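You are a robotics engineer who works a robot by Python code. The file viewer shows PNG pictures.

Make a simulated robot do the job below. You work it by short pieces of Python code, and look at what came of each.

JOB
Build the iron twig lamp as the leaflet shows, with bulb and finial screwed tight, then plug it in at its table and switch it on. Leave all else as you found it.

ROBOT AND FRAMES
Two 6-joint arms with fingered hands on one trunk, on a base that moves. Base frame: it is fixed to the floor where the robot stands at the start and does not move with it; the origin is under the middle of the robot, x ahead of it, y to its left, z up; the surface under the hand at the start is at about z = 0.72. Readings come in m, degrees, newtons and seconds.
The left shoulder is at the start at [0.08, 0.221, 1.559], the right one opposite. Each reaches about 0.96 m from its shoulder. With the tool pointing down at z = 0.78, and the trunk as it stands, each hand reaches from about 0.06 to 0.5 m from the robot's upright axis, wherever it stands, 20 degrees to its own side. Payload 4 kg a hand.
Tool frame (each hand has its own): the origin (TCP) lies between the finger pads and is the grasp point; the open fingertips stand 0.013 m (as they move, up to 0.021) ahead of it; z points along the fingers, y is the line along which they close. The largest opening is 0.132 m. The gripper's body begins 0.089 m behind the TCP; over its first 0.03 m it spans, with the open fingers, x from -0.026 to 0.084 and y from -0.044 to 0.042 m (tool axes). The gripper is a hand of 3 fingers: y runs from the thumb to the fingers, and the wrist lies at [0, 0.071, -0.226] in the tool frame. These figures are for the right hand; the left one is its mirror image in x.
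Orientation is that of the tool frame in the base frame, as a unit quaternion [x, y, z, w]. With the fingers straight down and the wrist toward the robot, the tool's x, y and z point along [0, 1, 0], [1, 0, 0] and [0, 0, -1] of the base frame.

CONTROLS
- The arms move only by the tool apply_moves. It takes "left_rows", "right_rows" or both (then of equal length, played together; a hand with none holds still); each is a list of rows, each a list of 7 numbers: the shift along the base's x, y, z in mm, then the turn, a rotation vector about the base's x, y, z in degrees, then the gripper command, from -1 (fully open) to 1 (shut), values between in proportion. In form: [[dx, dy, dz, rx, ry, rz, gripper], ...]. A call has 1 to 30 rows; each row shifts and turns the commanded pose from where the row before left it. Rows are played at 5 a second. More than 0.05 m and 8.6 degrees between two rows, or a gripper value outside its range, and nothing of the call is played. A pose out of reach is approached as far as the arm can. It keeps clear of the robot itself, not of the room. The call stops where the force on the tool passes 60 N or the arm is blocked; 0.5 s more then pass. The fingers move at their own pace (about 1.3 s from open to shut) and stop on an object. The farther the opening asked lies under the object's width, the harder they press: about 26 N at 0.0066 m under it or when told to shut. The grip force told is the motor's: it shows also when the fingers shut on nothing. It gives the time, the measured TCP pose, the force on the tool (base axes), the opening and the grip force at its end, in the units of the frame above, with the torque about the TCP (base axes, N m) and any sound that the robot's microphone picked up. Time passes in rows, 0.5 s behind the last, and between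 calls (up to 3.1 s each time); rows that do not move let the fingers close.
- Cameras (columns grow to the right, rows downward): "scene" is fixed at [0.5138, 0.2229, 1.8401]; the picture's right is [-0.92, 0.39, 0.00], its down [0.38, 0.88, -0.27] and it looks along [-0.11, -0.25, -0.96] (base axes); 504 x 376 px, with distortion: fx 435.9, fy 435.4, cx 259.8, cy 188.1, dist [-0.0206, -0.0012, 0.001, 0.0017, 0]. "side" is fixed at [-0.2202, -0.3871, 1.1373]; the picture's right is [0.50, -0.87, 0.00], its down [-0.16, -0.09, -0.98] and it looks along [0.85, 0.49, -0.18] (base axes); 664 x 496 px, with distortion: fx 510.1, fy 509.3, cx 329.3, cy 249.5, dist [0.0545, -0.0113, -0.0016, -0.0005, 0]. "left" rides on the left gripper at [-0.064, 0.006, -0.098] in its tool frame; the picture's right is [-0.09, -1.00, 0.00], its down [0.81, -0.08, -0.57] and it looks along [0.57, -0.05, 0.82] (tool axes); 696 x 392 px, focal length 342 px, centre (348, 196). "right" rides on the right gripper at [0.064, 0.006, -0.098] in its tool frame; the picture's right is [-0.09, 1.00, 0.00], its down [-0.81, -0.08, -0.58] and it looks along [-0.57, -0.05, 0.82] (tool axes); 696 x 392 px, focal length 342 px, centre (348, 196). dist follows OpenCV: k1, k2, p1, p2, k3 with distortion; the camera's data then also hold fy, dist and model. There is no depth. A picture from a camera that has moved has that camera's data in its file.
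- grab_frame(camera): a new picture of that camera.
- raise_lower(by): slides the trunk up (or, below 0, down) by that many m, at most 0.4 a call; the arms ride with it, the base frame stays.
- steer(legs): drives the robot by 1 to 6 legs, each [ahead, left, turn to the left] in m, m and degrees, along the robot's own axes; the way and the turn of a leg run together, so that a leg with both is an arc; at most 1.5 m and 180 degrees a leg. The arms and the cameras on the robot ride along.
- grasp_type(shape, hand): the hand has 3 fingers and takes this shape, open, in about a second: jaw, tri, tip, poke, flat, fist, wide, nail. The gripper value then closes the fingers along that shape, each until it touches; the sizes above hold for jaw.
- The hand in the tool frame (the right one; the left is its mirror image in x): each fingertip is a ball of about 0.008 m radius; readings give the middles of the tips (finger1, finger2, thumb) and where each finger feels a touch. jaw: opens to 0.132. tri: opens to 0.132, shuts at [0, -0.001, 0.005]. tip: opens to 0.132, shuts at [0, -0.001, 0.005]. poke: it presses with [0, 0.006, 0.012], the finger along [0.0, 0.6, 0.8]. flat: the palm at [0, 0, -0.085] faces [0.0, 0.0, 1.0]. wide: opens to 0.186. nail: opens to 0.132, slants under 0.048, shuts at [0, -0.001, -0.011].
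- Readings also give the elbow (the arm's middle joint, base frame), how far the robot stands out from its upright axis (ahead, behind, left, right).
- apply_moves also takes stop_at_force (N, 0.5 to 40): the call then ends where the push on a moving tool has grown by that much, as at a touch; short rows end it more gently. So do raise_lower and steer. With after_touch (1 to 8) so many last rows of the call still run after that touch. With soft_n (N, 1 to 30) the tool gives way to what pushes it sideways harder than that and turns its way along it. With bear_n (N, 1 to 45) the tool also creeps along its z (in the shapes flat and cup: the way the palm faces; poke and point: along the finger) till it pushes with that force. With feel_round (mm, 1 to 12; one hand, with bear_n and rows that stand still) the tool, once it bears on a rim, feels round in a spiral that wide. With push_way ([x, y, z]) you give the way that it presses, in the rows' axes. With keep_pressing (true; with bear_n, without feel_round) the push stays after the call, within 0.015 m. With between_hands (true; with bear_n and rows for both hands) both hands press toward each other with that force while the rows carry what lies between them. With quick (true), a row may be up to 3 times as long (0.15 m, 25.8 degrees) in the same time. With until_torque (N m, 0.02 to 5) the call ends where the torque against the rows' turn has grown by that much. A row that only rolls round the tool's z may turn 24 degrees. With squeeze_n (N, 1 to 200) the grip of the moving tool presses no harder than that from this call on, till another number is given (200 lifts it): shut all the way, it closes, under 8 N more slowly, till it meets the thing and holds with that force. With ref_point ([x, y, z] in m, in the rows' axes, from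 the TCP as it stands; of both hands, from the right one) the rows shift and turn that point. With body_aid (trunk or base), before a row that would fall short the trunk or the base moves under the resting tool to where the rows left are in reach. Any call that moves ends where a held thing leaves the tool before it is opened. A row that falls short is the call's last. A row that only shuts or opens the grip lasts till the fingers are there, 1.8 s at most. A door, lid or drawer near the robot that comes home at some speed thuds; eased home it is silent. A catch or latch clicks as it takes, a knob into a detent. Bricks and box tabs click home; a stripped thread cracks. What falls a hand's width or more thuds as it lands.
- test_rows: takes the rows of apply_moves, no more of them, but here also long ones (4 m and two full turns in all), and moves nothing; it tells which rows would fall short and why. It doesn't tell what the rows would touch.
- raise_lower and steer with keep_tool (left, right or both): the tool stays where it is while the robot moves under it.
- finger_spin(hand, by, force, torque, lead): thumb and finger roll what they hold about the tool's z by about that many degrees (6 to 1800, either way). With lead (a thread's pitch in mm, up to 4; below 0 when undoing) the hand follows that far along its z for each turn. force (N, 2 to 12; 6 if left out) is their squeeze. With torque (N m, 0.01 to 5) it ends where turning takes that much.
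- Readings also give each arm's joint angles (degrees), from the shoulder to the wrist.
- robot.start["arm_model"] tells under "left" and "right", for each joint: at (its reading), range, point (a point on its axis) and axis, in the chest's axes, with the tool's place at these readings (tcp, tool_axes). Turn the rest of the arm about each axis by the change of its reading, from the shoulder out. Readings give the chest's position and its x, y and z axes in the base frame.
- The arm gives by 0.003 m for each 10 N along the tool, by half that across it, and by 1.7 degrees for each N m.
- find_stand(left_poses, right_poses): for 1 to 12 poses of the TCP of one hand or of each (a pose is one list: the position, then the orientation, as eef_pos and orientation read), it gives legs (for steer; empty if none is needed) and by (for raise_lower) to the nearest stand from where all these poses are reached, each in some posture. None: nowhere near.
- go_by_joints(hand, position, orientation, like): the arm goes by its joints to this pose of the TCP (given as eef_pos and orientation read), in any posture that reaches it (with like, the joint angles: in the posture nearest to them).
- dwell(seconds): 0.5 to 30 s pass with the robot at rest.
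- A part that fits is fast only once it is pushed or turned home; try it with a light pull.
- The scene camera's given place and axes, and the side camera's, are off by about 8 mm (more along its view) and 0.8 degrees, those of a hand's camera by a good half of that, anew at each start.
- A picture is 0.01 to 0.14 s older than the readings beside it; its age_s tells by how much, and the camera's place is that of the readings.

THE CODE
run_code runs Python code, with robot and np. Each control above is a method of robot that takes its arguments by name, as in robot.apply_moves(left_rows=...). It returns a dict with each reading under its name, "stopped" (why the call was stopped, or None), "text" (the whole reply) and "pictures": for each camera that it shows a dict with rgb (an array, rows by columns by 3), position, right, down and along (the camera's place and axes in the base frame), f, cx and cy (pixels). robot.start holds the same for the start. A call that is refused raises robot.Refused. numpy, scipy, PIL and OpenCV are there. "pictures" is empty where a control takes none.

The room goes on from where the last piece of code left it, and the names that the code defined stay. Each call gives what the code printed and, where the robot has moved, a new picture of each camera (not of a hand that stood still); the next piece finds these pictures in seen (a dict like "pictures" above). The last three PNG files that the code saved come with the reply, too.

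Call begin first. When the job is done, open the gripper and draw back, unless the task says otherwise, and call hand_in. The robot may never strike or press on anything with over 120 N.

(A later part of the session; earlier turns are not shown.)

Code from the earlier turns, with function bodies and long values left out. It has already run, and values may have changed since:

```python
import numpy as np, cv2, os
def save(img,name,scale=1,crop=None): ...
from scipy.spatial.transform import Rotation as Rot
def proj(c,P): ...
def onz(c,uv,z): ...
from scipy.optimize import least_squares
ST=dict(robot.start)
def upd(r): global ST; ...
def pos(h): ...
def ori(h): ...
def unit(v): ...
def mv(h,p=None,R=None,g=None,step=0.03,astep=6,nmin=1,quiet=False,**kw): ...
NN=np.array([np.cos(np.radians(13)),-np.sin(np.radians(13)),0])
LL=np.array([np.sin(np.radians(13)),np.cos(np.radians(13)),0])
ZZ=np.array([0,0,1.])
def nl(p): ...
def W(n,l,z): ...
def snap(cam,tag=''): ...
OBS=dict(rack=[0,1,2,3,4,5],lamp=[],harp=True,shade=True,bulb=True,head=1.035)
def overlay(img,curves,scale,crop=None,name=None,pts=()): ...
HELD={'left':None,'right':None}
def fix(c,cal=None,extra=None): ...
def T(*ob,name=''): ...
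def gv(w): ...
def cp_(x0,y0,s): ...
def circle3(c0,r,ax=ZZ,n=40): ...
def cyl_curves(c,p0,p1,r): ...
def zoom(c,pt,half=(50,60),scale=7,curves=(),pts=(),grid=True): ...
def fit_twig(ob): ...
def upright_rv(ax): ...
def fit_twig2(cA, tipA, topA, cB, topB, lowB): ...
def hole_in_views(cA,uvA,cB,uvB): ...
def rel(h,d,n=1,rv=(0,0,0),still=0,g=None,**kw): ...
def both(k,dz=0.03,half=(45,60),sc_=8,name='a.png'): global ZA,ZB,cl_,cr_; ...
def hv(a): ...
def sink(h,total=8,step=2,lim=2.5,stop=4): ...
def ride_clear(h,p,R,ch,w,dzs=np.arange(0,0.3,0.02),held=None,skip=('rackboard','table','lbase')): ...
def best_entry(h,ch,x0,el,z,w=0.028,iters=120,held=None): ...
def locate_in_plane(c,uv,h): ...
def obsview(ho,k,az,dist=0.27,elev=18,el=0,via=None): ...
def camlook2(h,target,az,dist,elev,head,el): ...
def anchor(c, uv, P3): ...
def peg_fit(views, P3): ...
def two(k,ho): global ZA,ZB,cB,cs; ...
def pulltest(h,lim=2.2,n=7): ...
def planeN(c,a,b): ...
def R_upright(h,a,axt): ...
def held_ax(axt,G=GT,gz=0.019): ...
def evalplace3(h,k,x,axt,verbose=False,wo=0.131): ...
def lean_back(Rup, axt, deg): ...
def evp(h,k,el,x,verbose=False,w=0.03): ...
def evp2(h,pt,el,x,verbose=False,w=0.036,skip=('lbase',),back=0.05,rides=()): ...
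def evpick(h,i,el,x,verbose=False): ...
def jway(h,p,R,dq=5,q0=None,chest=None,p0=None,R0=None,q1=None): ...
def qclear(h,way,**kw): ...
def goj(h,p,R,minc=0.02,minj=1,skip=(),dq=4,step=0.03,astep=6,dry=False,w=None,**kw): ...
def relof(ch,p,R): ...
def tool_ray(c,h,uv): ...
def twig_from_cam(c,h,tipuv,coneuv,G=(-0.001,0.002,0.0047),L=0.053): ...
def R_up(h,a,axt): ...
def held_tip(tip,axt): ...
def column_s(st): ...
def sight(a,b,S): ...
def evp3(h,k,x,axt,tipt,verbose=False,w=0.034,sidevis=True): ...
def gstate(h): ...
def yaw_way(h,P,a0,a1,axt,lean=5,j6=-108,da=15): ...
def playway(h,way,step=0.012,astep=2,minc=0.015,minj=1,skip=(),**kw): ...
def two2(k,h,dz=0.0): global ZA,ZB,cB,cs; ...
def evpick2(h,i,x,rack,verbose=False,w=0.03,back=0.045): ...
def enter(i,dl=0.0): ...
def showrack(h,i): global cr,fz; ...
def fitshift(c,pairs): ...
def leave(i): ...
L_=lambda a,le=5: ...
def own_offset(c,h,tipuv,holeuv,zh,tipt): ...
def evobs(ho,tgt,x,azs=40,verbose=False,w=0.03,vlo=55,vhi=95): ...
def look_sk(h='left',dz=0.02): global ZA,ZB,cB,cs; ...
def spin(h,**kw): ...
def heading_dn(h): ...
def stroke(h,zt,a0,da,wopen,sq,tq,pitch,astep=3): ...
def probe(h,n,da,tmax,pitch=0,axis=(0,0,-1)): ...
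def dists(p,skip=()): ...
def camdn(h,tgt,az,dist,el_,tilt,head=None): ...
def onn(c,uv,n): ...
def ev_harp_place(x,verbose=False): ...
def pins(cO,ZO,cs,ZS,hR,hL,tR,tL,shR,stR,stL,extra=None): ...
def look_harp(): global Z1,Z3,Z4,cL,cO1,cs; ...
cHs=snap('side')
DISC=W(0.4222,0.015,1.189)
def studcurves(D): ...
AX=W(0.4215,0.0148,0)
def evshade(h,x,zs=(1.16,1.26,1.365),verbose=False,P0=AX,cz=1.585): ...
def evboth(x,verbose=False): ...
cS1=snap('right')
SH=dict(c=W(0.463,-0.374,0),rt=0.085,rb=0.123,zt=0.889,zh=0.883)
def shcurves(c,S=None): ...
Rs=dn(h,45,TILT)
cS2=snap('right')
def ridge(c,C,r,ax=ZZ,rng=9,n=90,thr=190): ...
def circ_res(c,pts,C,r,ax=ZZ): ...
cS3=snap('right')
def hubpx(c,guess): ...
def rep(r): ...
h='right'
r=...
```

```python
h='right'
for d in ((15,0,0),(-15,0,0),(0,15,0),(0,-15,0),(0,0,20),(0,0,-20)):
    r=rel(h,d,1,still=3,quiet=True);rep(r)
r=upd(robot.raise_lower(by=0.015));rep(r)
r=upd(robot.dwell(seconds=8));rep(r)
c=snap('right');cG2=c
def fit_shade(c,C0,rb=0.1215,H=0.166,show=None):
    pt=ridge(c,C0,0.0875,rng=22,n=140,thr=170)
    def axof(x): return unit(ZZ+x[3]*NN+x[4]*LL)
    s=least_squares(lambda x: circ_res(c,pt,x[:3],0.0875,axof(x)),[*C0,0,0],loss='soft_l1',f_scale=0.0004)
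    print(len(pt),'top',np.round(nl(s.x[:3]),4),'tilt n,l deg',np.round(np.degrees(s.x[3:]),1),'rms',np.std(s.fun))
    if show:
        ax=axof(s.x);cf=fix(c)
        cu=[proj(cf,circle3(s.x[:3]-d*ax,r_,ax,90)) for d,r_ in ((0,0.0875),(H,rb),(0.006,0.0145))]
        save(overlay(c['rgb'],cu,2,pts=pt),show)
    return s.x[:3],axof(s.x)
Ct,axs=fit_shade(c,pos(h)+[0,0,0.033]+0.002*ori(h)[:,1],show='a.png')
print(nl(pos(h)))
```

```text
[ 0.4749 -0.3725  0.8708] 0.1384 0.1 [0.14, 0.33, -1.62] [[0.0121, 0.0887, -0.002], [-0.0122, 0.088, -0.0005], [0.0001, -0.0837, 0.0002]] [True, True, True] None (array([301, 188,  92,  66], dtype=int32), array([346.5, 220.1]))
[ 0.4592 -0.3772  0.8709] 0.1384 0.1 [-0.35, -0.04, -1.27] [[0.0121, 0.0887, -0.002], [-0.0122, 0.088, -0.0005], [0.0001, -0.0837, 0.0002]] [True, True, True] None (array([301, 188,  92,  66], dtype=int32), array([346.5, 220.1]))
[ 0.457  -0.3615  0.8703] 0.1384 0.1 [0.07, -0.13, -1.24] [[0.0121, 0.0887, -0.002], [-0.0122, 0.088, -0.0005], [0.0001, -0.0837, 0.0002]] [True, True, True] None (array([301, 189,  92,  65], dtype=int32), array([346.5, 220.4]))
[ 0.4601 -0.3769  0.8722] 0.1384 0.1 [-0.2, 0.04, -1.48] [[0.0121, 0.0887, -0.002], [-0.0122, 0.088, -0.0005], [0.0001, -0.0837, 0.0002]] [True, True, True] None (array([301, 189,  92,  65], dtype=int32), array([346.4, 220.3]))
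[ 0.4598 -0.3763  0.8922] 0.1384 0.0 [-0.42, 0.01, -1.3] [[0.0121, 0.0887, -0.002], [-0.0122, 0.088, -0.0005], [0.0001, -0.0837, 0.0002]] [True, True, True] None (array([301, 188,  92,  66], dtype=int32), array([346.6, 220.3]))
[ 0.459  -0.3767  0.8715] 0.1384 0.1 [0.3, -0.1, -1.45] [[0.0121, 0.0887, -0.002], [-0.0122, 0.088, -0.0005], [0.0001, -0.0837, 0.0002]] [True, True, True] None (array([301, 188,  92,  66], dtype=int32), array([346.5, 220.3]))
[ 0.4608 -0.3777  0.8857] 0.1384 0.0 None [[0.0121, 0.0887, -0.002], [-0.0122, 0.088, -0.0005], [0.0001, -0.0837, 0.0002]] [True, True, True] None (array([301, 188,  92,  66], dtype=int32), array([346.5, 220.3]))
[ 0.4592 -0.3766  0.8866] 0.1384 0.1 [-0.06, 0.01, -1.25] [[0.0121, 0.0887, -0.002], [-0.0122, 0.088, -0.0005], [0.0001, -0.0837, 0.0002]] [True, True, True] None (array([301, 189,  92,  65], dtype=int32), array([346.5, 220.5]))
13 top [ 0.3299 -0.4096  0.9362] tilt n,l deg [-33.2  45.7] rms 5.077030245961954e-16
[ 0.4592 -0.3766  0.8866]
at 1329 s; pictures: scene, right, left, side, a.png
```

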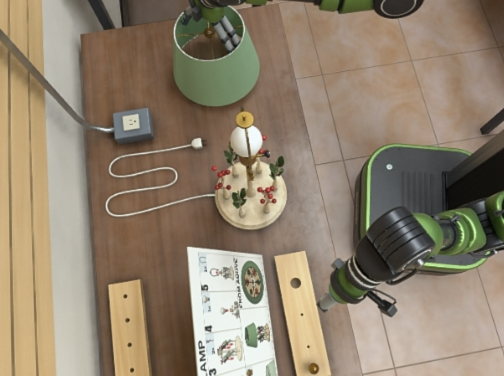

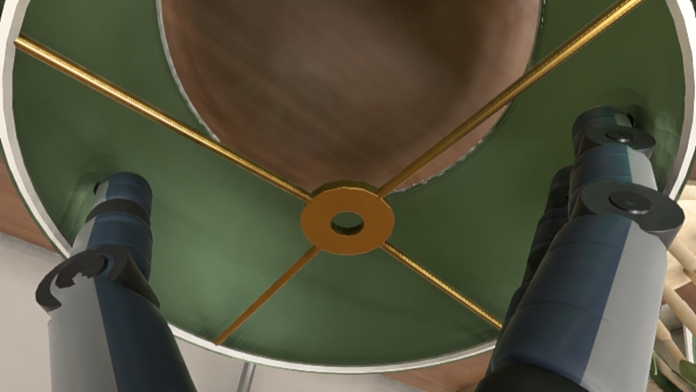

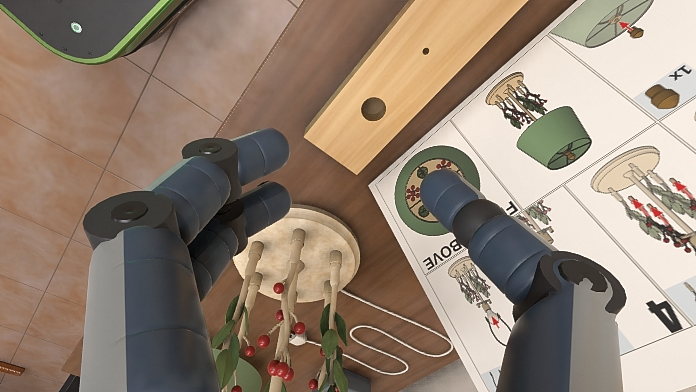

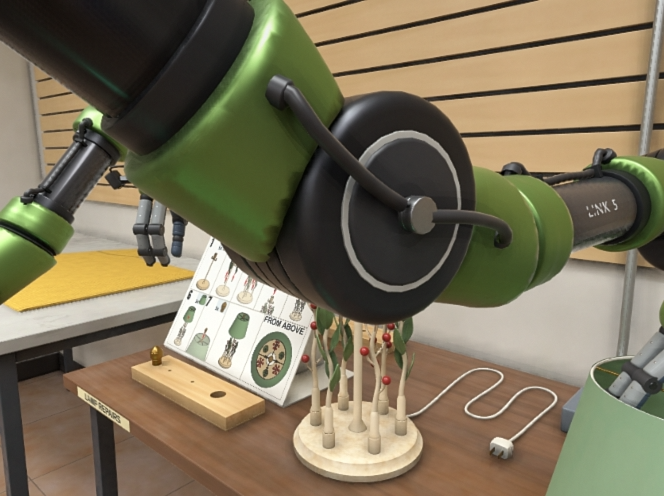

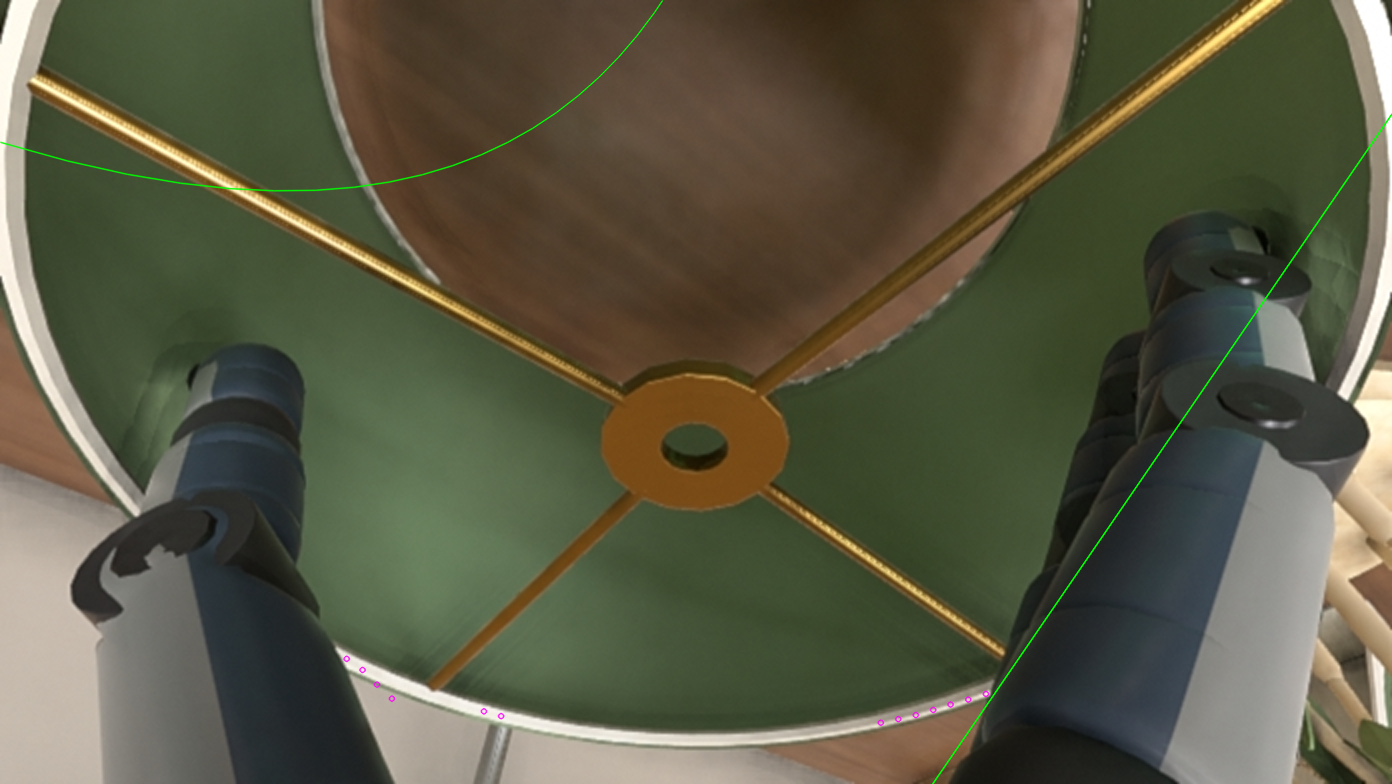

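```python
s2=lambda L: (np.array(L,float)+0.5)/2-0.5
hub=T((cS1,cp_(229,205,6)(606,468)),(cS2,s2((674,177))),(cS3,s2((673,237))),name='hub top')
for c,pp in ((cS2,[(620,177),(728,177)]),(cS3,[(609,237),(737,237)])):
    print('hub r',np.linalg.norm(onz(fix(c),s2(pp[0]),hub[2])-onz(fix(c),s2(pp[1]),hub[2]))/2)
pb=ridge(cS3,SH['c']+[0,0,0.722],0.1215,rng=5,thr=95,n=120);print(len(pb))
s=least_squares(lambda x: circ_res(cS3,pb,np.array([x[0],x[1],0.7225]),x[2]),[*SH['c'][:2],0.12],loss='soft_l1',f_scale=0.0005);print(nl([*s.x[:2],0]),s.x[2],np.std(s.fun));RB=s.x[2]
HB=hub[2]-0.7225
ph=s2([(601,441),(789,441),(695,374),(695,511),(630,393),(760,393),(627,488),(764,488)])
pbot=s2([(318,0),(322,70),(335,130),(355,185),(400,245),(435,282),(795,384),(870,358),(950,298),(990,252),(1020,210),(1065,130),(1083,50),(1086,5)])
def axof(x): return unit(ZZ+x[3]*NN+x[4]*LL)
for rh in (0.0145,0.015):
    s=least_squares(lambda x: np.r_[4*circ_res(cG2,ph,x[:3],rh,axof(x)),circ_res(cG2,pbot,x[:3]-HB*axof(x),RB,axof(x))],[*(cG2['tp']+[0,0,0.027]),0,0])
    print(rh,'hub top',nl(s.x[:3]),'tilt n,l',np.degrees(s.x[3:]),np.std(s.fun),'rel tcp',nl(s.x[:3]-cG2['tp']))
cf=fix(cG2);ax=axof(s.x)
save(overlay(cG2['rgb'],[proj(cf,circle3(s.x[:3]-d*ax,r_,ax,90)) for d,r_ in ((hub[2]-0.8885,0.0875),(HB,RB),(0,0.015))],2),'a.png')
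```

```text
hub top nl [ 0.463  -0.3795  0.885 ] err mm [0.2 0.3 0.1]
hub r 0.014282158057488012
hub r 0.014294228322968663
44
[ 0.4655 -0.3789  0.    ] 0.12171993430850962 0.00041919850078809087
0.0145 hub top [ 0.4561 -0.3753  0.9117] tilt n,l [-0.3449 -1.1287] 0.0017287461607082043 rel tcp [-0.0031  0.0013  0.0251]
0.015 hub top [ 0.4573 -0.3742  0.9101] tilt n,l [-0.2791 -1.0808] 0.0023669760428381877 rel tcp [-0.0019  0.0023  0.0235]
at 1329 s; pictures: a.png
```

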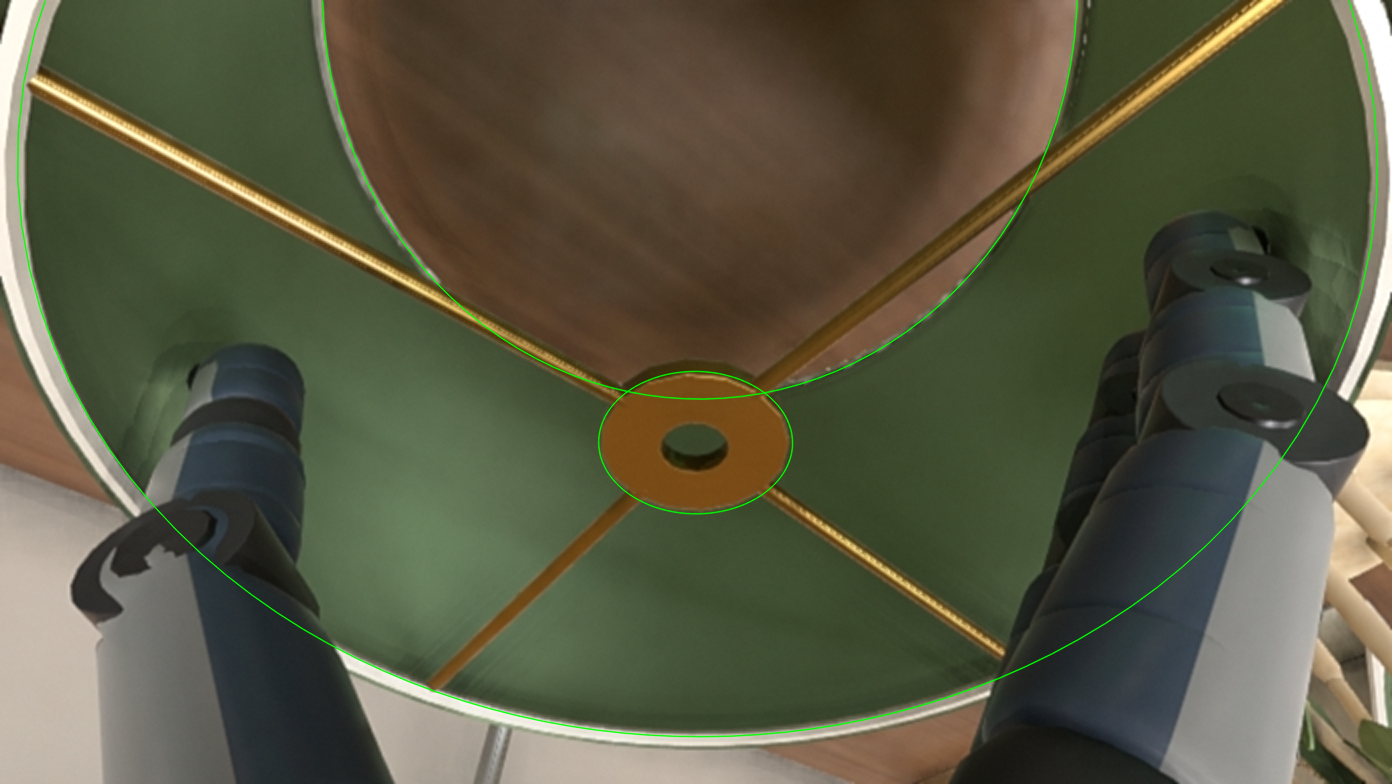

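```python
h='right'
s=least_squares(lambda x: np.r_[4*circ_res(cG2,ph,x[:3],0.0143,axof(x)),circ_res(cG2,pbot,x[:3]-HB*axof(x),RB,axof(x))],[*(cG2['tp']+[0,0,0.027]),0,0])
HUBT=cG2['tR'].T@(s.x[:3]-cG2['tp']);AXT=cG2['tR'].T@axof(s.x);print(HUBT,AXT)
S=[]
for d in np.linspace(-0.004,0.165,9):
    for q in circle3(HUBT-d*AXT,0.0875+(d+0.004)*0.21,AXT,50): S.append([*q,0.003])
HELD['right']=np.array(S);OBS['shade']=False
up=-ST['trunk travel left (down, up)'][1]
r=upd(robot.raise_lower(by=float(-up-0.003)));rep(r);print(ST['chest position'],ST['trunk travel left (down, up)'])
way=[(W(0.45,-0.37,1.25),Rs),(W(0.43,-0.33,1.368),Rs)]
r=playway(h,way,step=0.012);rep(r)
print(qclear(h,[(AX+[0,0,1.368]-(Rs@HUBT)*[1,1,0],Rs)]))
```

```text
[ 0.      0.003  -0.0258] [-0.0524 -0.0154 -0.9985]
[ 0.4599 -0.3771  1.113 ] 0.1384 0.1 None [[0.0121, 0.0887, -0.002], [-0.0122, 0.088, -0.0005], [0.0001, -0.0837, 0.0002]] [True, True, True] None (array([301, 189,  92,  65], dtype=int32), array([346.4, 220.5]))
[-0.23, 0.0863, 1.5821] [-0.837, 0.003]
-> [ 0.45 -0.37  1.25] q [  -3.   49.    0.   67.  -18.  -79. -148.] jm 24 jump 2 | body 0.318 ('other', 13) | fing 0.261 ('lharp', 18) | held 0.146 ('green', 444)
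  -> [ 0.43  -0.33   1.368] q [  -7.   54.    0.   78.  -20.  -96. -151.] jm 19 jump 2 | body 0.316 ('other', 13) | fing 0.285 ('lharp', 18) | held 0.184 ('lharp', 420)
  clear 0.146 jm 19
right pos [ 0.3442 -0.4155  1.3674] F [0.2, -0.1, -1.9] T [0.02, -0.04, -0.02] w 0.1384 gf 0.1 q [-6.6, 53.5, 0.0, 79.6, -19.8, -97.0, -150.9] stopped: None
[ 0.4288 -0.3274  1.3674] 0.1384 0.1 None [[0.0121, 0.0887, -0.002], [-0.0122, 0.088, -0.0005], [0.0001, -0.0837, 0.0002]] [True, True, True] None (array([302, 193,  86,  62], dtype=int32), array([343.2, 226.1]))
-> [0.425 0.014 1.368] q [ -38.   60.    0.   65.  -36. -102. -125.] jm 13 jump 2 | body 0.172 ('other', 34) | fing 0.154 ('lharp', 18) | held 0.024 ('lharp', 419)
(0.02353752766060566, 12.642350163406832, array([ -38.3361,   60.0506,    0.    ,   64.9441,  -36.0406, -101.6283, -125.4147]))
at 1341 s; pictures: scene, right, left, side
```

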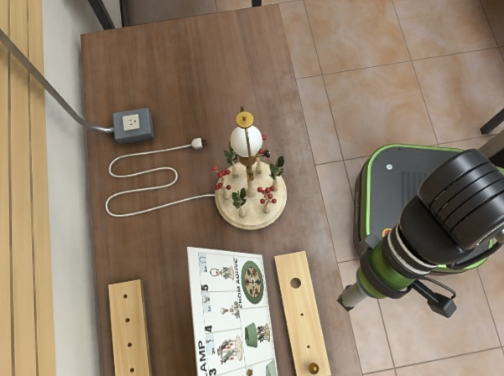

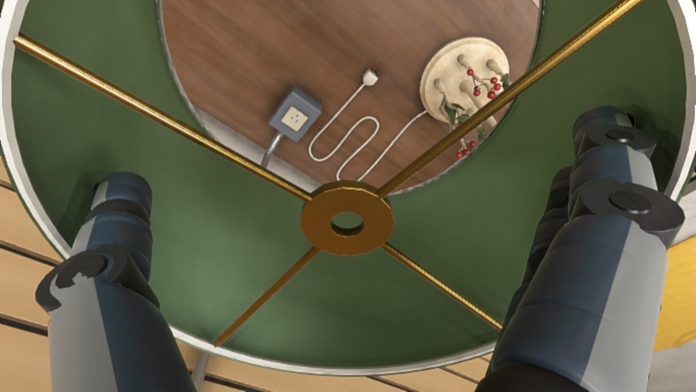

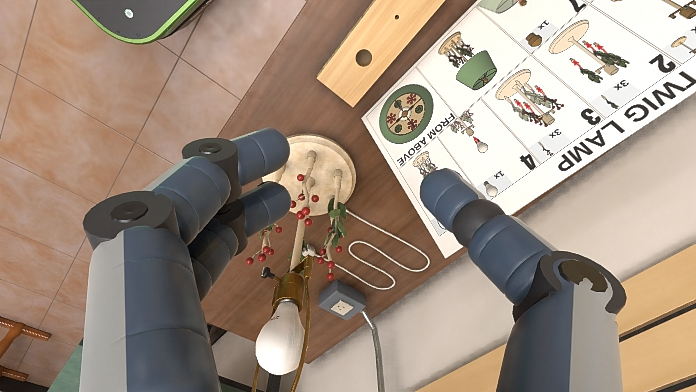

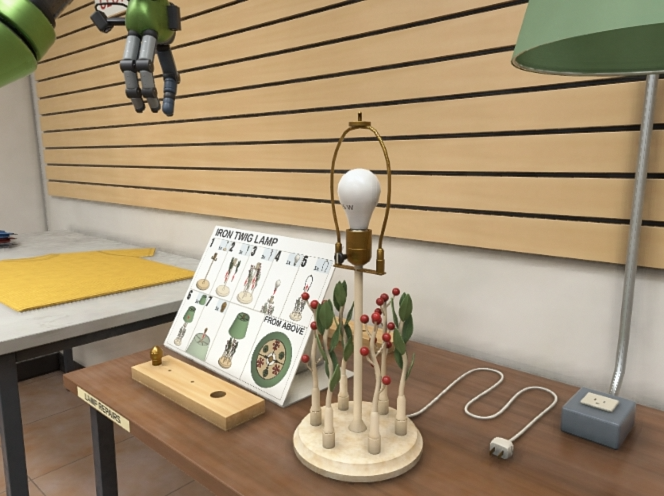

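```python
h='right'
Rs2=Rot.from_rotvec(upright_rv(Rs@AXT),degrees=True).as_matrix()@Rs
PT=AX-(Rs2@HUBT)*[1,1,0];print(nl(PT))
r=playway(h,[(PT+W(0,-0.15,1.37),Rs2)],step=0.01);rep(r)
c=snap('side')
def heldcurves(c):
    cf=fix(c);H_=pos('right')+ori('right')@HUBT;ax=ori('right')@AXT
    return [proj(cf,circle3(H_-d*ax,r_,ax,90)) for d,r_ in ((-0.0035,0.0875),(0.165,0.123),(0,0.0143))]
save(overlay(c['rgb'],heldcurves(c),3,(250,0,620,300)),'a.png')
```

```text
[0.4249 0.0134 0.    ]
-> [ 0.425 -0.137  1.37 ] q [ -26.   54.    0.   78.  -32. -102. -139.] jm 13 jump 1 | body 0.270 ('other', 23) | fing 0.177 ('lharp', 18) | held 0.032 ('lharp', 419)
  clear 0.032 jm 13
right pos [ 0.3841 -0.2313  1.3696] F [0.9, -0.1, -1.2] T [0.03, -0.03, 0.01] w 0.1384 gf 0.0 q [-25.3, 53.5, 0.0, 79.8, -32.0, -102.6, -139.6] stopped: None
[ 0.4263 -0.139   1.3696] 0.1384 0.0 None [[0.0121, 0.0887, -0.002], [-0.0122, 0.088, -0.0005], [0.0001, -0.0837, 0.0002]] [True, True, True] None (array([301, 191,  91,  64], dtype=int32), array([345.1, 224.1]))
at 1348 s; pictures: scene, right, side, a.png
```

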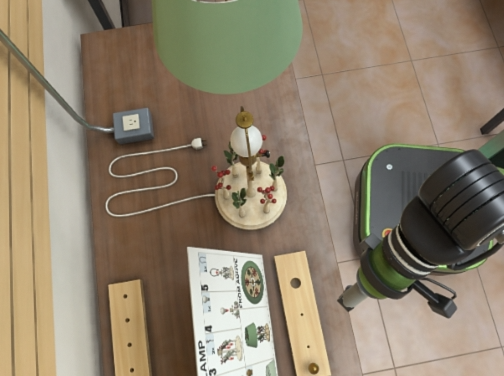

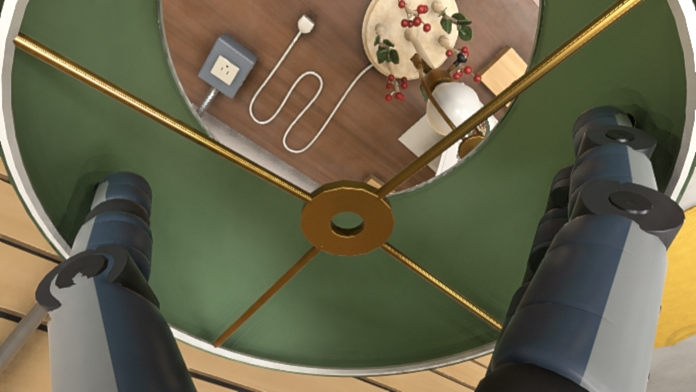

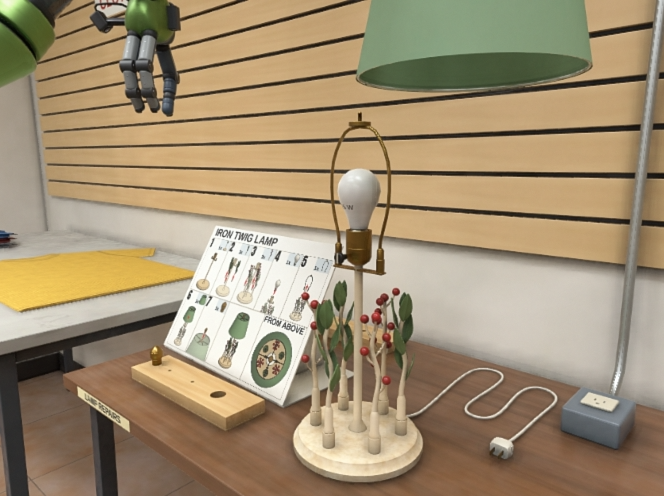

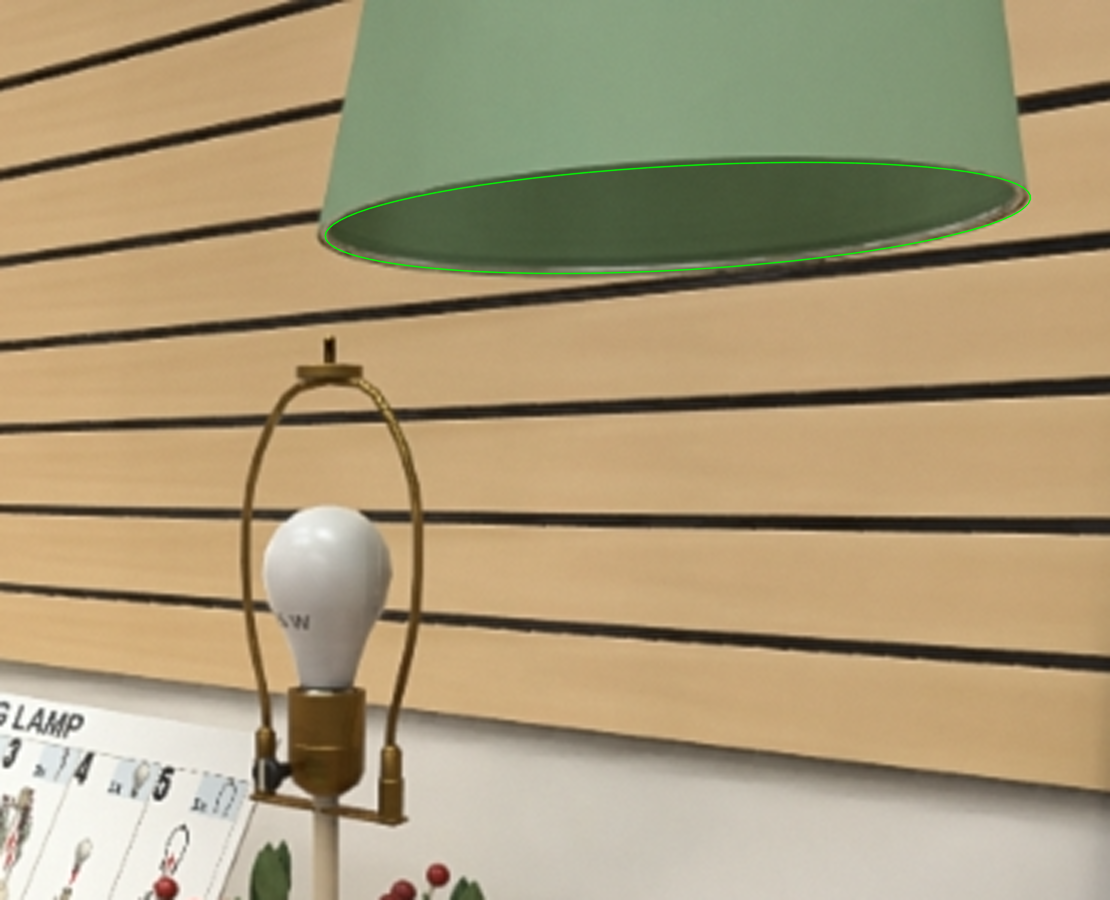

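```python
h='right'
r=playway(h,[(PT+[0,0,1.37],Rs2)],step=0.01,stop_at_force=4);rep(r)
cP0=snap('right')
r=playway(h,[(PT+[0,0,1.26],Rs2)],step=0.008,stop_at_force=4);rep(r)
cP1=snap('right')
r=playway(h,[(PT+[0,0,1.20],Rs2)],step=0.006,stop_at_force=4);rep(r)
cP2=snap('right')
ims=[]
for c in (cP1,cP2):
    im,m=zoom(c,DISC+[0,0,0.02],(70,100),5,[proj(fix(c),x) for x in studcurves(DISC)]);ims.append(im)
save(np.hstack(ims),'a.png')
```

```text
-> [0.425 0.013 1.37 ] q [ -39.   61.    0.   64.  -37. -102. -126.] jm 13 jump 2 | body 0.167 ('other', 34) | fing 0.155 ('lharp', 18) | held 0.022 ('lharp', 419)
  clear 0.022 jm 13
right pos [ 0.4188 -0.0825  1.3722] F [0.6, -0.4, -0.8] T [0.0, 0.0, 0.0] w 0.1384 gf 0.0 q [-38.7, 59.8, 0.0, 66.2, -37.4, -102.4, -126.8] stopped: None
[0.4266 0.0138 1.3722] 0.1384 0.0 None [[0.0121, 0.0887, -0.002], [-0.0122, 0.088, -0.0005], [0.0001, -0.0837, 0.0002]] [True, True, True] None (array([301, 189,  91,  66], dtype=int32), array([346.2, 221.1]))
-> [0.425 0.013 1.26 ] q [ -38.   52.    0.   62.  -36.  -93. -120.] jm 14 jump 2 | body 0.137 ('lharp', 0) | fing 0.071 ('lharp', 4) | held 0.061 ('lharp', 369)
  clear 0.061 jm 14
right pos [ 0.4173 -0.0829  1.258 ] F [0.7, 0.3, -0.9] T [-0.02, 0.0, 0.0] w 0.1384 gf 0.0 q [-38.7, 51.1, 0.0, 63.7, -36.6, -93.7, -119.7] stopped: None
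[0.4253 0.0131 1.258 ] 0.1384 0.0 None [[0.0121, 0.0887, -0.002], [-0.0122, 0.088, -0.0005], [0.0001, -0.0837, 0.0002]] [True, True, True] None (array([301, 189,  91,  66], dtype=int32), array([346.1, 221.4]))
-> [0.425 0.013 1.2  ] q [ -38.   49.    0.   57.  -36.  -87. -115.] jm 24 jump 3 | body 0.077 ('lharp', 0) | fing 0.039 ('lharp', 5) | held 0.049 ('lharp', 269)
  clear 0.043 jm 24
right pos [ 0.4168 -0.0818  1.199 ] F [0.3, -0.9, -1.6] T [-0.01, -0.04, 0.01] w 0.1384 gf 0.1 q [-38.7, 48.2, 0.0, 59.3, -36.6, -87.9, -115.3] stopped: None
[0.4245 0.0141 1.199 ] 0.1384 0.1 None [[0.0121, 0.0887, -0.002], [-0.0122, 0.088, -0.0005], [0.0001, -0.0837, 0.0002]] [True, True, True] None (array([301, 189,  92,  66], dtype=int32), array([346.5, 221.3]))
crop origin 276 18 scale 5
crop origin 272 93 scale 5
at 1368 s; pictures: scene, right, side, a.png
```

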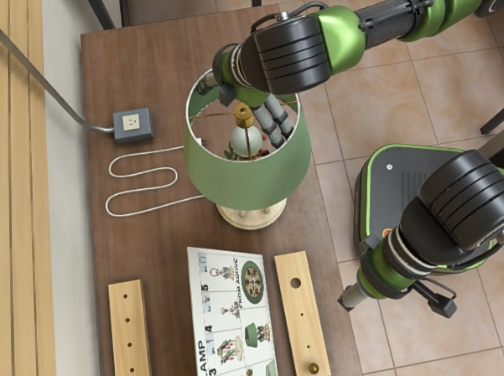

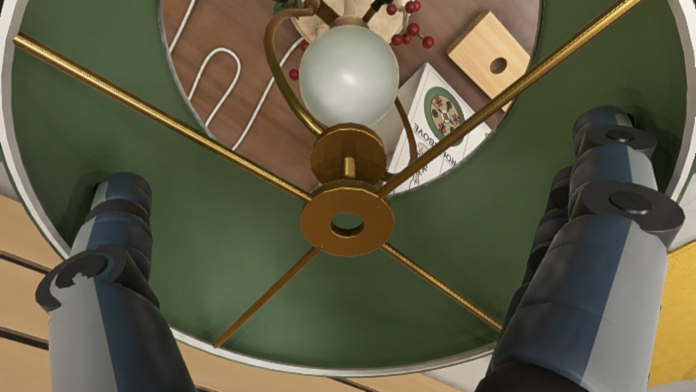

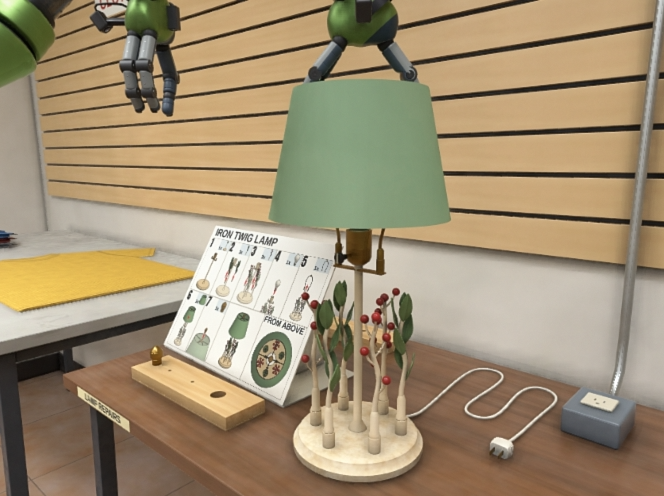

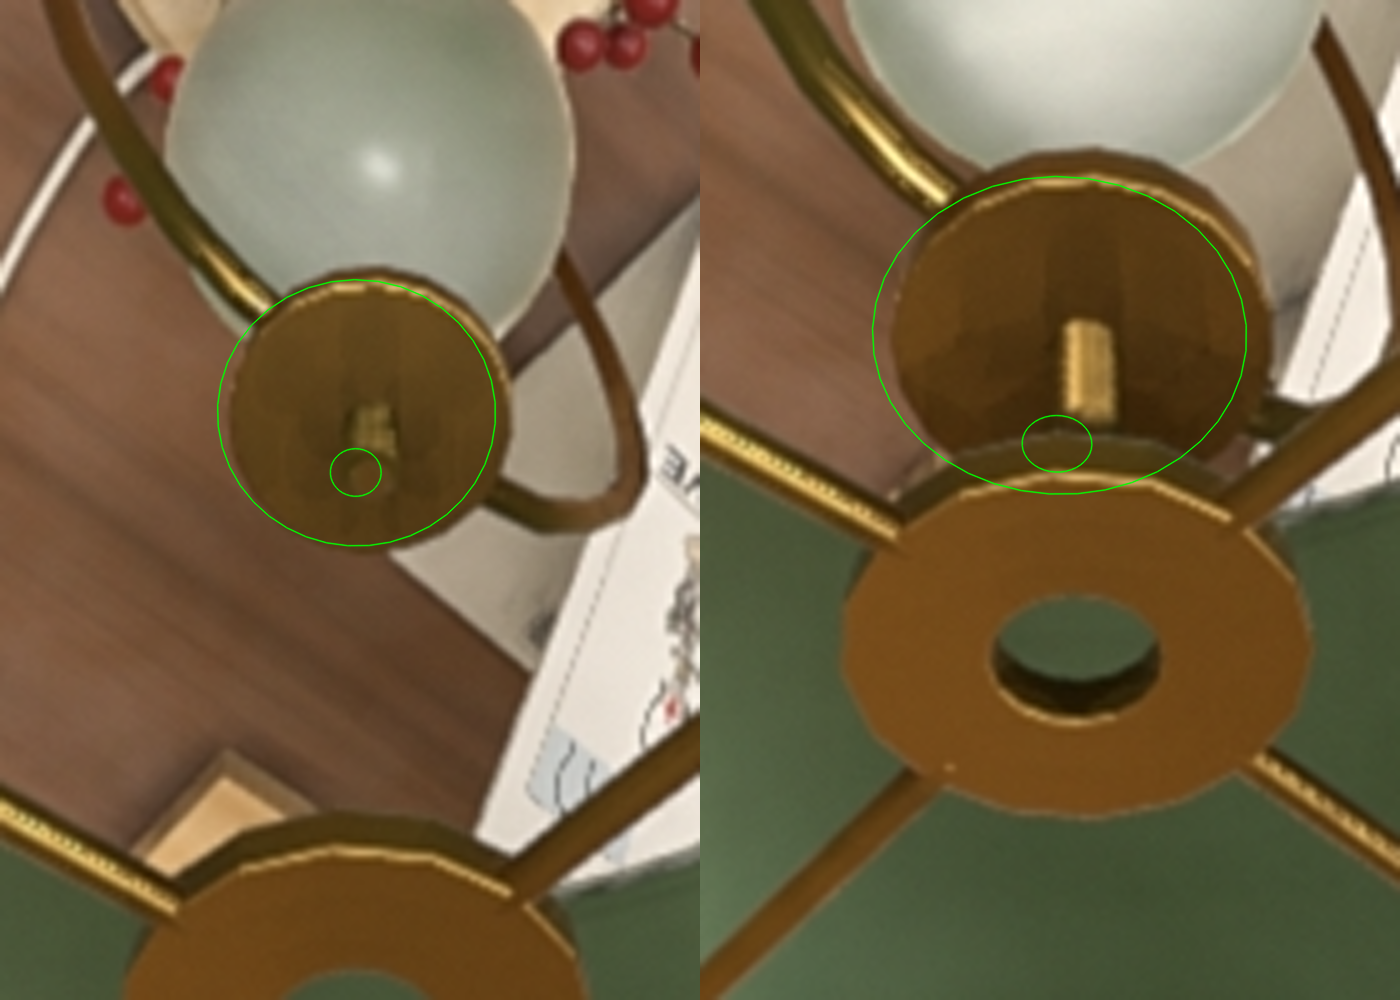

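```python
m2=lambda x,y: cp_(272,93,5)(x-700,y)
m1=cp_(276,18,5)
pd2=np.array([m2(*q) for q in [(893,335),(1271,335),(1080,178),(1180,203),(965,208),(1245,265),(910,270),(915,410),(1245,420)]])
ph2=np.array([m2(*q) for q in [(842,640),(1312,640),(1078,474),(1078,818),(1228,517),(935,505),(1275,735),(880,738)]])
pho=np.array([m2(*q) for q in [(992,655),(1160,655),(1076,594),(1076,719)]])
pd1=np.array([m1(*q) for q in [(229,415),(512,420),(368,285),(368,552),(470,325),(270,320),(270,512),(470,514)]])
def fitc(c,pts,C0,r,fixz=None):
    if fixz is None: s=least_squares(lambda x: circ_res(c,pts,x,r),C0);return s.x,np.std(s.fun)
    s=least_squares(lambda x: circ_res(c,pts,np.array([x[0],x[1],fixz]),x[2]),[*C0[:2],r]);return np.array([*s.x[:2],fixz]),s.x[2]
s=least_squares(lambda x: np.r_[circ_res(cP2,pd2,x[:3],x[3]),circ_res(cP1,pd1,x[:3],x[3])],[*DISC,0.0145]);print('disc 2 views',nl(s.x[:3]),s.x[3])
for r_ in (0.0143,0.0146):
    D2,e=fitc(cP2,pd2,DISC,r_);print('disc',r_,nl(D2),e);D1,e=fitc(cP1,pd1,DISC,r_);print('disc1',nl(D1),e)
H2,e=fitc(cP2,ph2,pos(h)+ori(h)@HUBT,0.0143);print('hub',nl(H2),e,'model',nl(pos(h)+ori(h)@HUBT))
print('hole',nl(fitc(cP2,pho,H2,0.005,H2[2])[0]),fitc(cP2,pho,H2,0.005,H2[2])[1])
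print('disc at 1.189',nl(fitc(cP2,pd2,DISC,0.0145,1.189)[0]),fitc(cP2,pd2,DISC,0.0145,1.189)[1])
```

```text
disc 2 views [0.4222 0.0171 1.1873] 0.014855663583065755
disc 0.0143 [0.4201 0.0155 1.1915] 0.00013307007903088622
disc1 [0.4202 0.0152 1.1939] 0.0001281884832410059
disc 0.0146 [0.4212 0.0164 1.1892] 0.00013586175903551487
disc1 [0.4213 0.0161 1.1905] 0.00013087775214336498
hub [0.4212 0.0162 1.2246] 8.575965379236858e-05 model [0.4212 0.0155 1.2247]
hole [0.4211 0.0161 1.2246] 0.005179163604729106
disc at 1.189 [0.4213 0.0165 1.189 ] 0.014624158162286216
at 1368 s; pictures: none, as the robot has not moved
```

```python
h='right'
tgt=pos(h)+W(0.0003,0.0004,0)
r=mv(h,tgt+[0,0,-0.014],ori(h),step=0.003,stop_at_force=3,quiet=True);rep(r)
for i in range(9):
    e=(tgt-pos(h))*1000*np.array([1,1,0]);e=e*0.6*(np.linalg.norm(e)>0.8)
    r=rel(h,e+[0,0,-2.5],2,still=3,stop_at_force=3,quiet=True);F=r.get('right_mean force') or r['right_contact_force']
    print('hub bottom %.4f'%((pos(h)+ori(h)@HUBT)[2]-0.004),np.round(nl(pos(h)+ori(h)@HUBT),4),F,r['stopped'])
    if r['stopped'] or F[2]>-0.2: break
c=snap('right');save(c['rgb'],'a.png',5,(260,150,440,300))
```

```text
[0.4232 0.0146 1.1864] 0.1384 0.1 None [[0.0121, 0.0887, -0.002], [-0.0122, 0.088, -0.0005], [0.0001, -0.0837, 0.0002]] [True, True, True] None (array([301, 189,  92,  66], dtype=int32), array([346.4, 221.2]))
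hub bottom 1.2059 [0.4218 0.016  1.2099] [-0.04, -0.02, -1.28] None
hub bottom 1.2049 [0.4218 0.0166 1.2089] [1.4, 0.71, 2.43] stopped in row 4 (right hand): the force on the tool changed by as much as was asked; the commanded pose now lies on the row's line, as far along as the tool got
at 1375 s; pictures: scene, right, side, a.png
```

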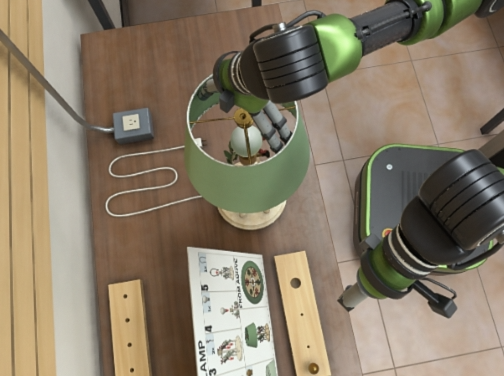

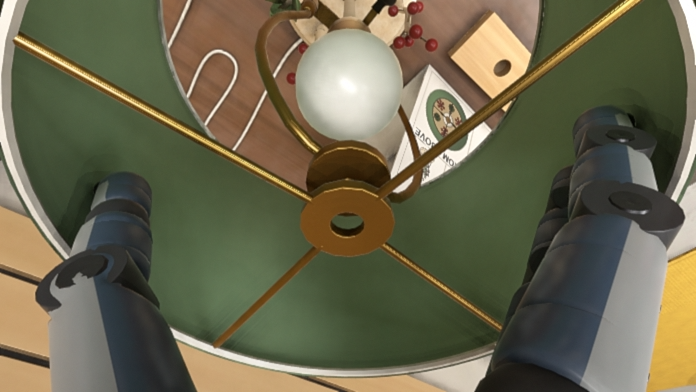

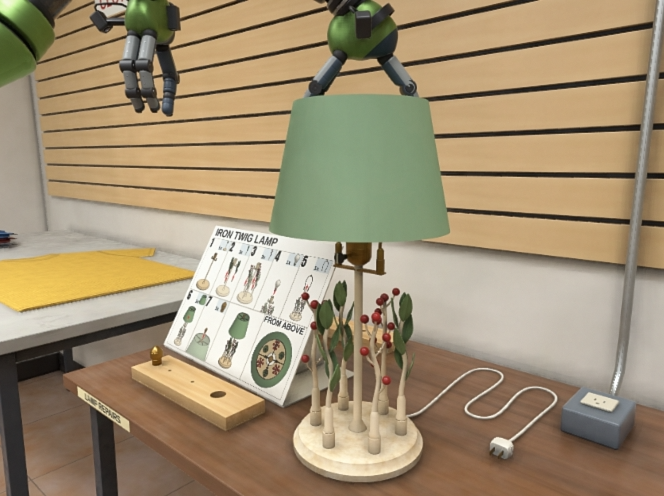

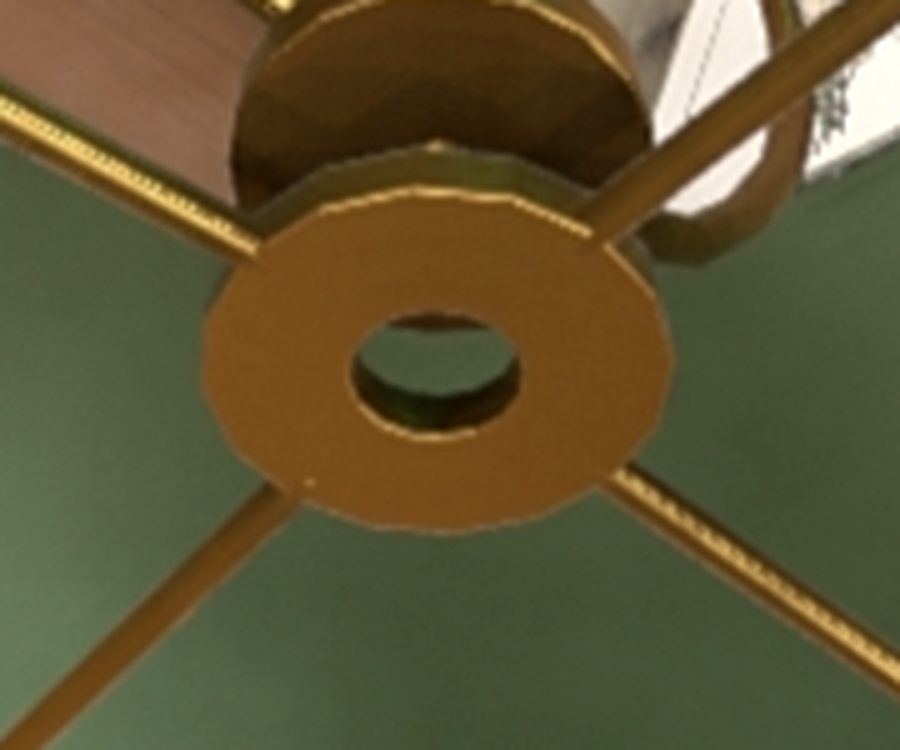

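```python
h='right'
def st(r): 
    F=np.array(r.get('right_mean force') or r['right_contact_force']);Hh=pos(h)+ori(h)@HUBT
    print('hub',np.round(nl(Hh),4),'F nl',np.round(nl(F),2),'T',np.round(nl(r['right_torque']),2),r['stopped'] and 'stopped',r.get('heard'));return F
r=rel(h,(0,0,0),1,still=5,quiet=True);st(r);print(r['right_touch'])
r=rel(h,(0,0,2),2,still=4,quiet=True);st(r)
for i in range(5):
    r=rel(h,(0,0,-1),1,still=4,quiet=True);F=st(r)
    if F[2]>0.3: break
```

```text
hub [0.4219 0.0166 1.2089] F nl [-0.36 -0.04  0.15] T [ 0.02 -0.01  0.02] None None
[[0.0159, 0.0968, -0.0044], [-0.0166, 0.0971, 0.0012], [-0.0004, -0.092, 0.0021]]
hub [0.4216 0.0163 1.2112] F nl [-0.13  0.11 -1.37] T [0.   0.   0.03] None None
hub [0.4222 0.015  1.2084] F nl [ 0.07  0.01 -1.18] T [ 0.01 -0.03 -0.01] None None
hub [0.4222 0.0151 1.2084] F nl [ 0.07  0.23 -0.88] T [-0.01  0.01  0.  ] None None
hub [0.4222 0.0163 1.206 ] F nl [0.44 0.13 0.07] T [-0.01 -0.02  0.04] None pop
hub [0.4217 0.0164 1.2055] F nl [ 0.22 -0.34 -1.3 ] T [ 0.02  0.05 -0.02] None None
hub [0.4225 0.0159 1.2054] F nl [-0.06 -0.08 -1.52] T [-0.01  0.02  0.01] None None
at 1389 s; pictures: scene, right, side
```

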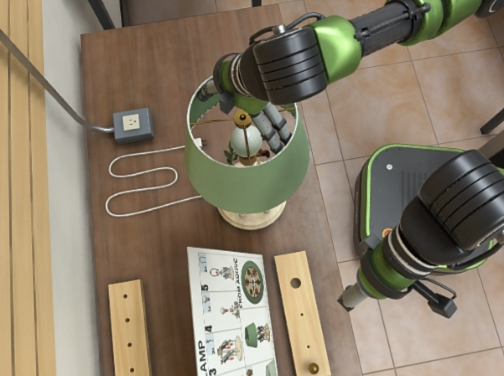

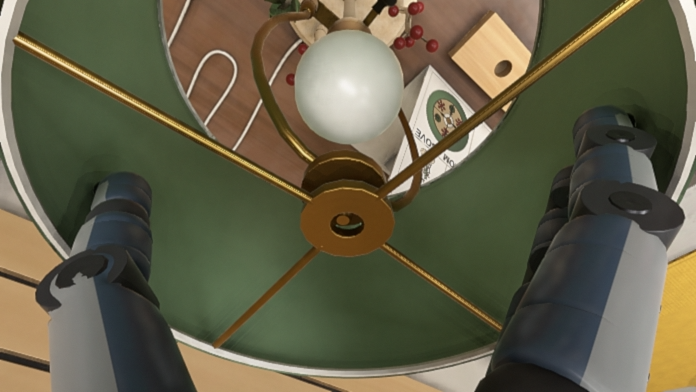

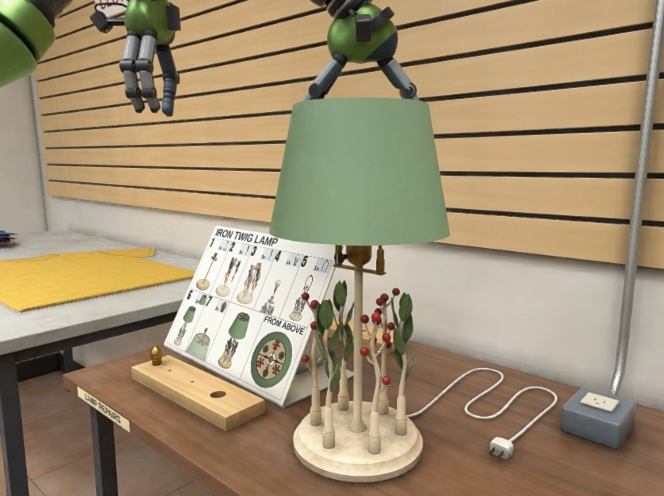

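```python
c=snap('right');cs=snap('side')
save(c['rgb'],'a.png',5,(260,130,440,280))
save(np.hstack([cHs['rgb'][230:300,320:400],cs['rgb'][230:300,320:400]]),'b.png',10)
print(r['text'])
```

```text
clock: 1388.7
left_eef_pos: [0.3468, 0.2262, 1.2235]
left_orientation: [0.827, -0.562, 0.002, 0.0]
left_contact_force: [-0.1, -0.4, 0.2]
left_mean force: [0.14, 0.08, -0.24]
left_torque: [-0.01, 0.02, 0.01]
left_width: 0.0501
left_grasp_force: 0.0
left_shape: tip
left_fingertips: [[-0.0119, 0.033, 0.0052], [0.0128, 0.033, 0.0049], [0.0005, -0.0347, 0.0041]]
left_joint angles: [20.6, 7.7, 0.0, 131.6, -18.7, -102.0, -160.8]
left_elbow: [0.0266, 0.2361, 1.2138]
right_eef_pos: [0.4182, -0.0817, 1.1797]
right_orientation: [-0.274, 0.961, 0.0, 0.026]
right_contact_force: [-0.3, -0.4, -2.2]
right_mean force: [-0.08, -0.06, -1.52]
right_torque: [-0.01, 0.02, 0.01]
right_width: 0.1384
right_grasp_force: 0.0
right_shape: wide
right_fingertips: [[0.0121, 0.0887, -0.002], [-0.0122, 0.088, -0.0005], [0.0001, -0.0837, 0.0002]]
right_touch: [[0.0164, 0.096, -0.0053], [-0.0157, 0.0971, 0.0021], [-0.0012, -0.092, 0.0018]]
right_joint angles: [-38.8, 47.9, 0.0, 56.4, -36.7, -85.4, -113.4]
right_elbow: [0.0293, -0.0884, 1.3561]
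right joints allow a turn about the tool's z of: [40.0, -50.0]
trunk travel left (down, up): [-0.834, 0.006]
robot x, y, heading: [-0.2353, 0.091, -28.4]
stands out: [0.743, 0.29, 0.458, 0.319]
chest position: [-0.2295, 0.0897, 1.5818]
chest axes: [[0.8811, -0.4729, -0.0028], [0.4729, 0.8811, -0.0015], [0.0032, 0.0, 1.0]]
at 1391 s; pictures: a.png, b.png
```

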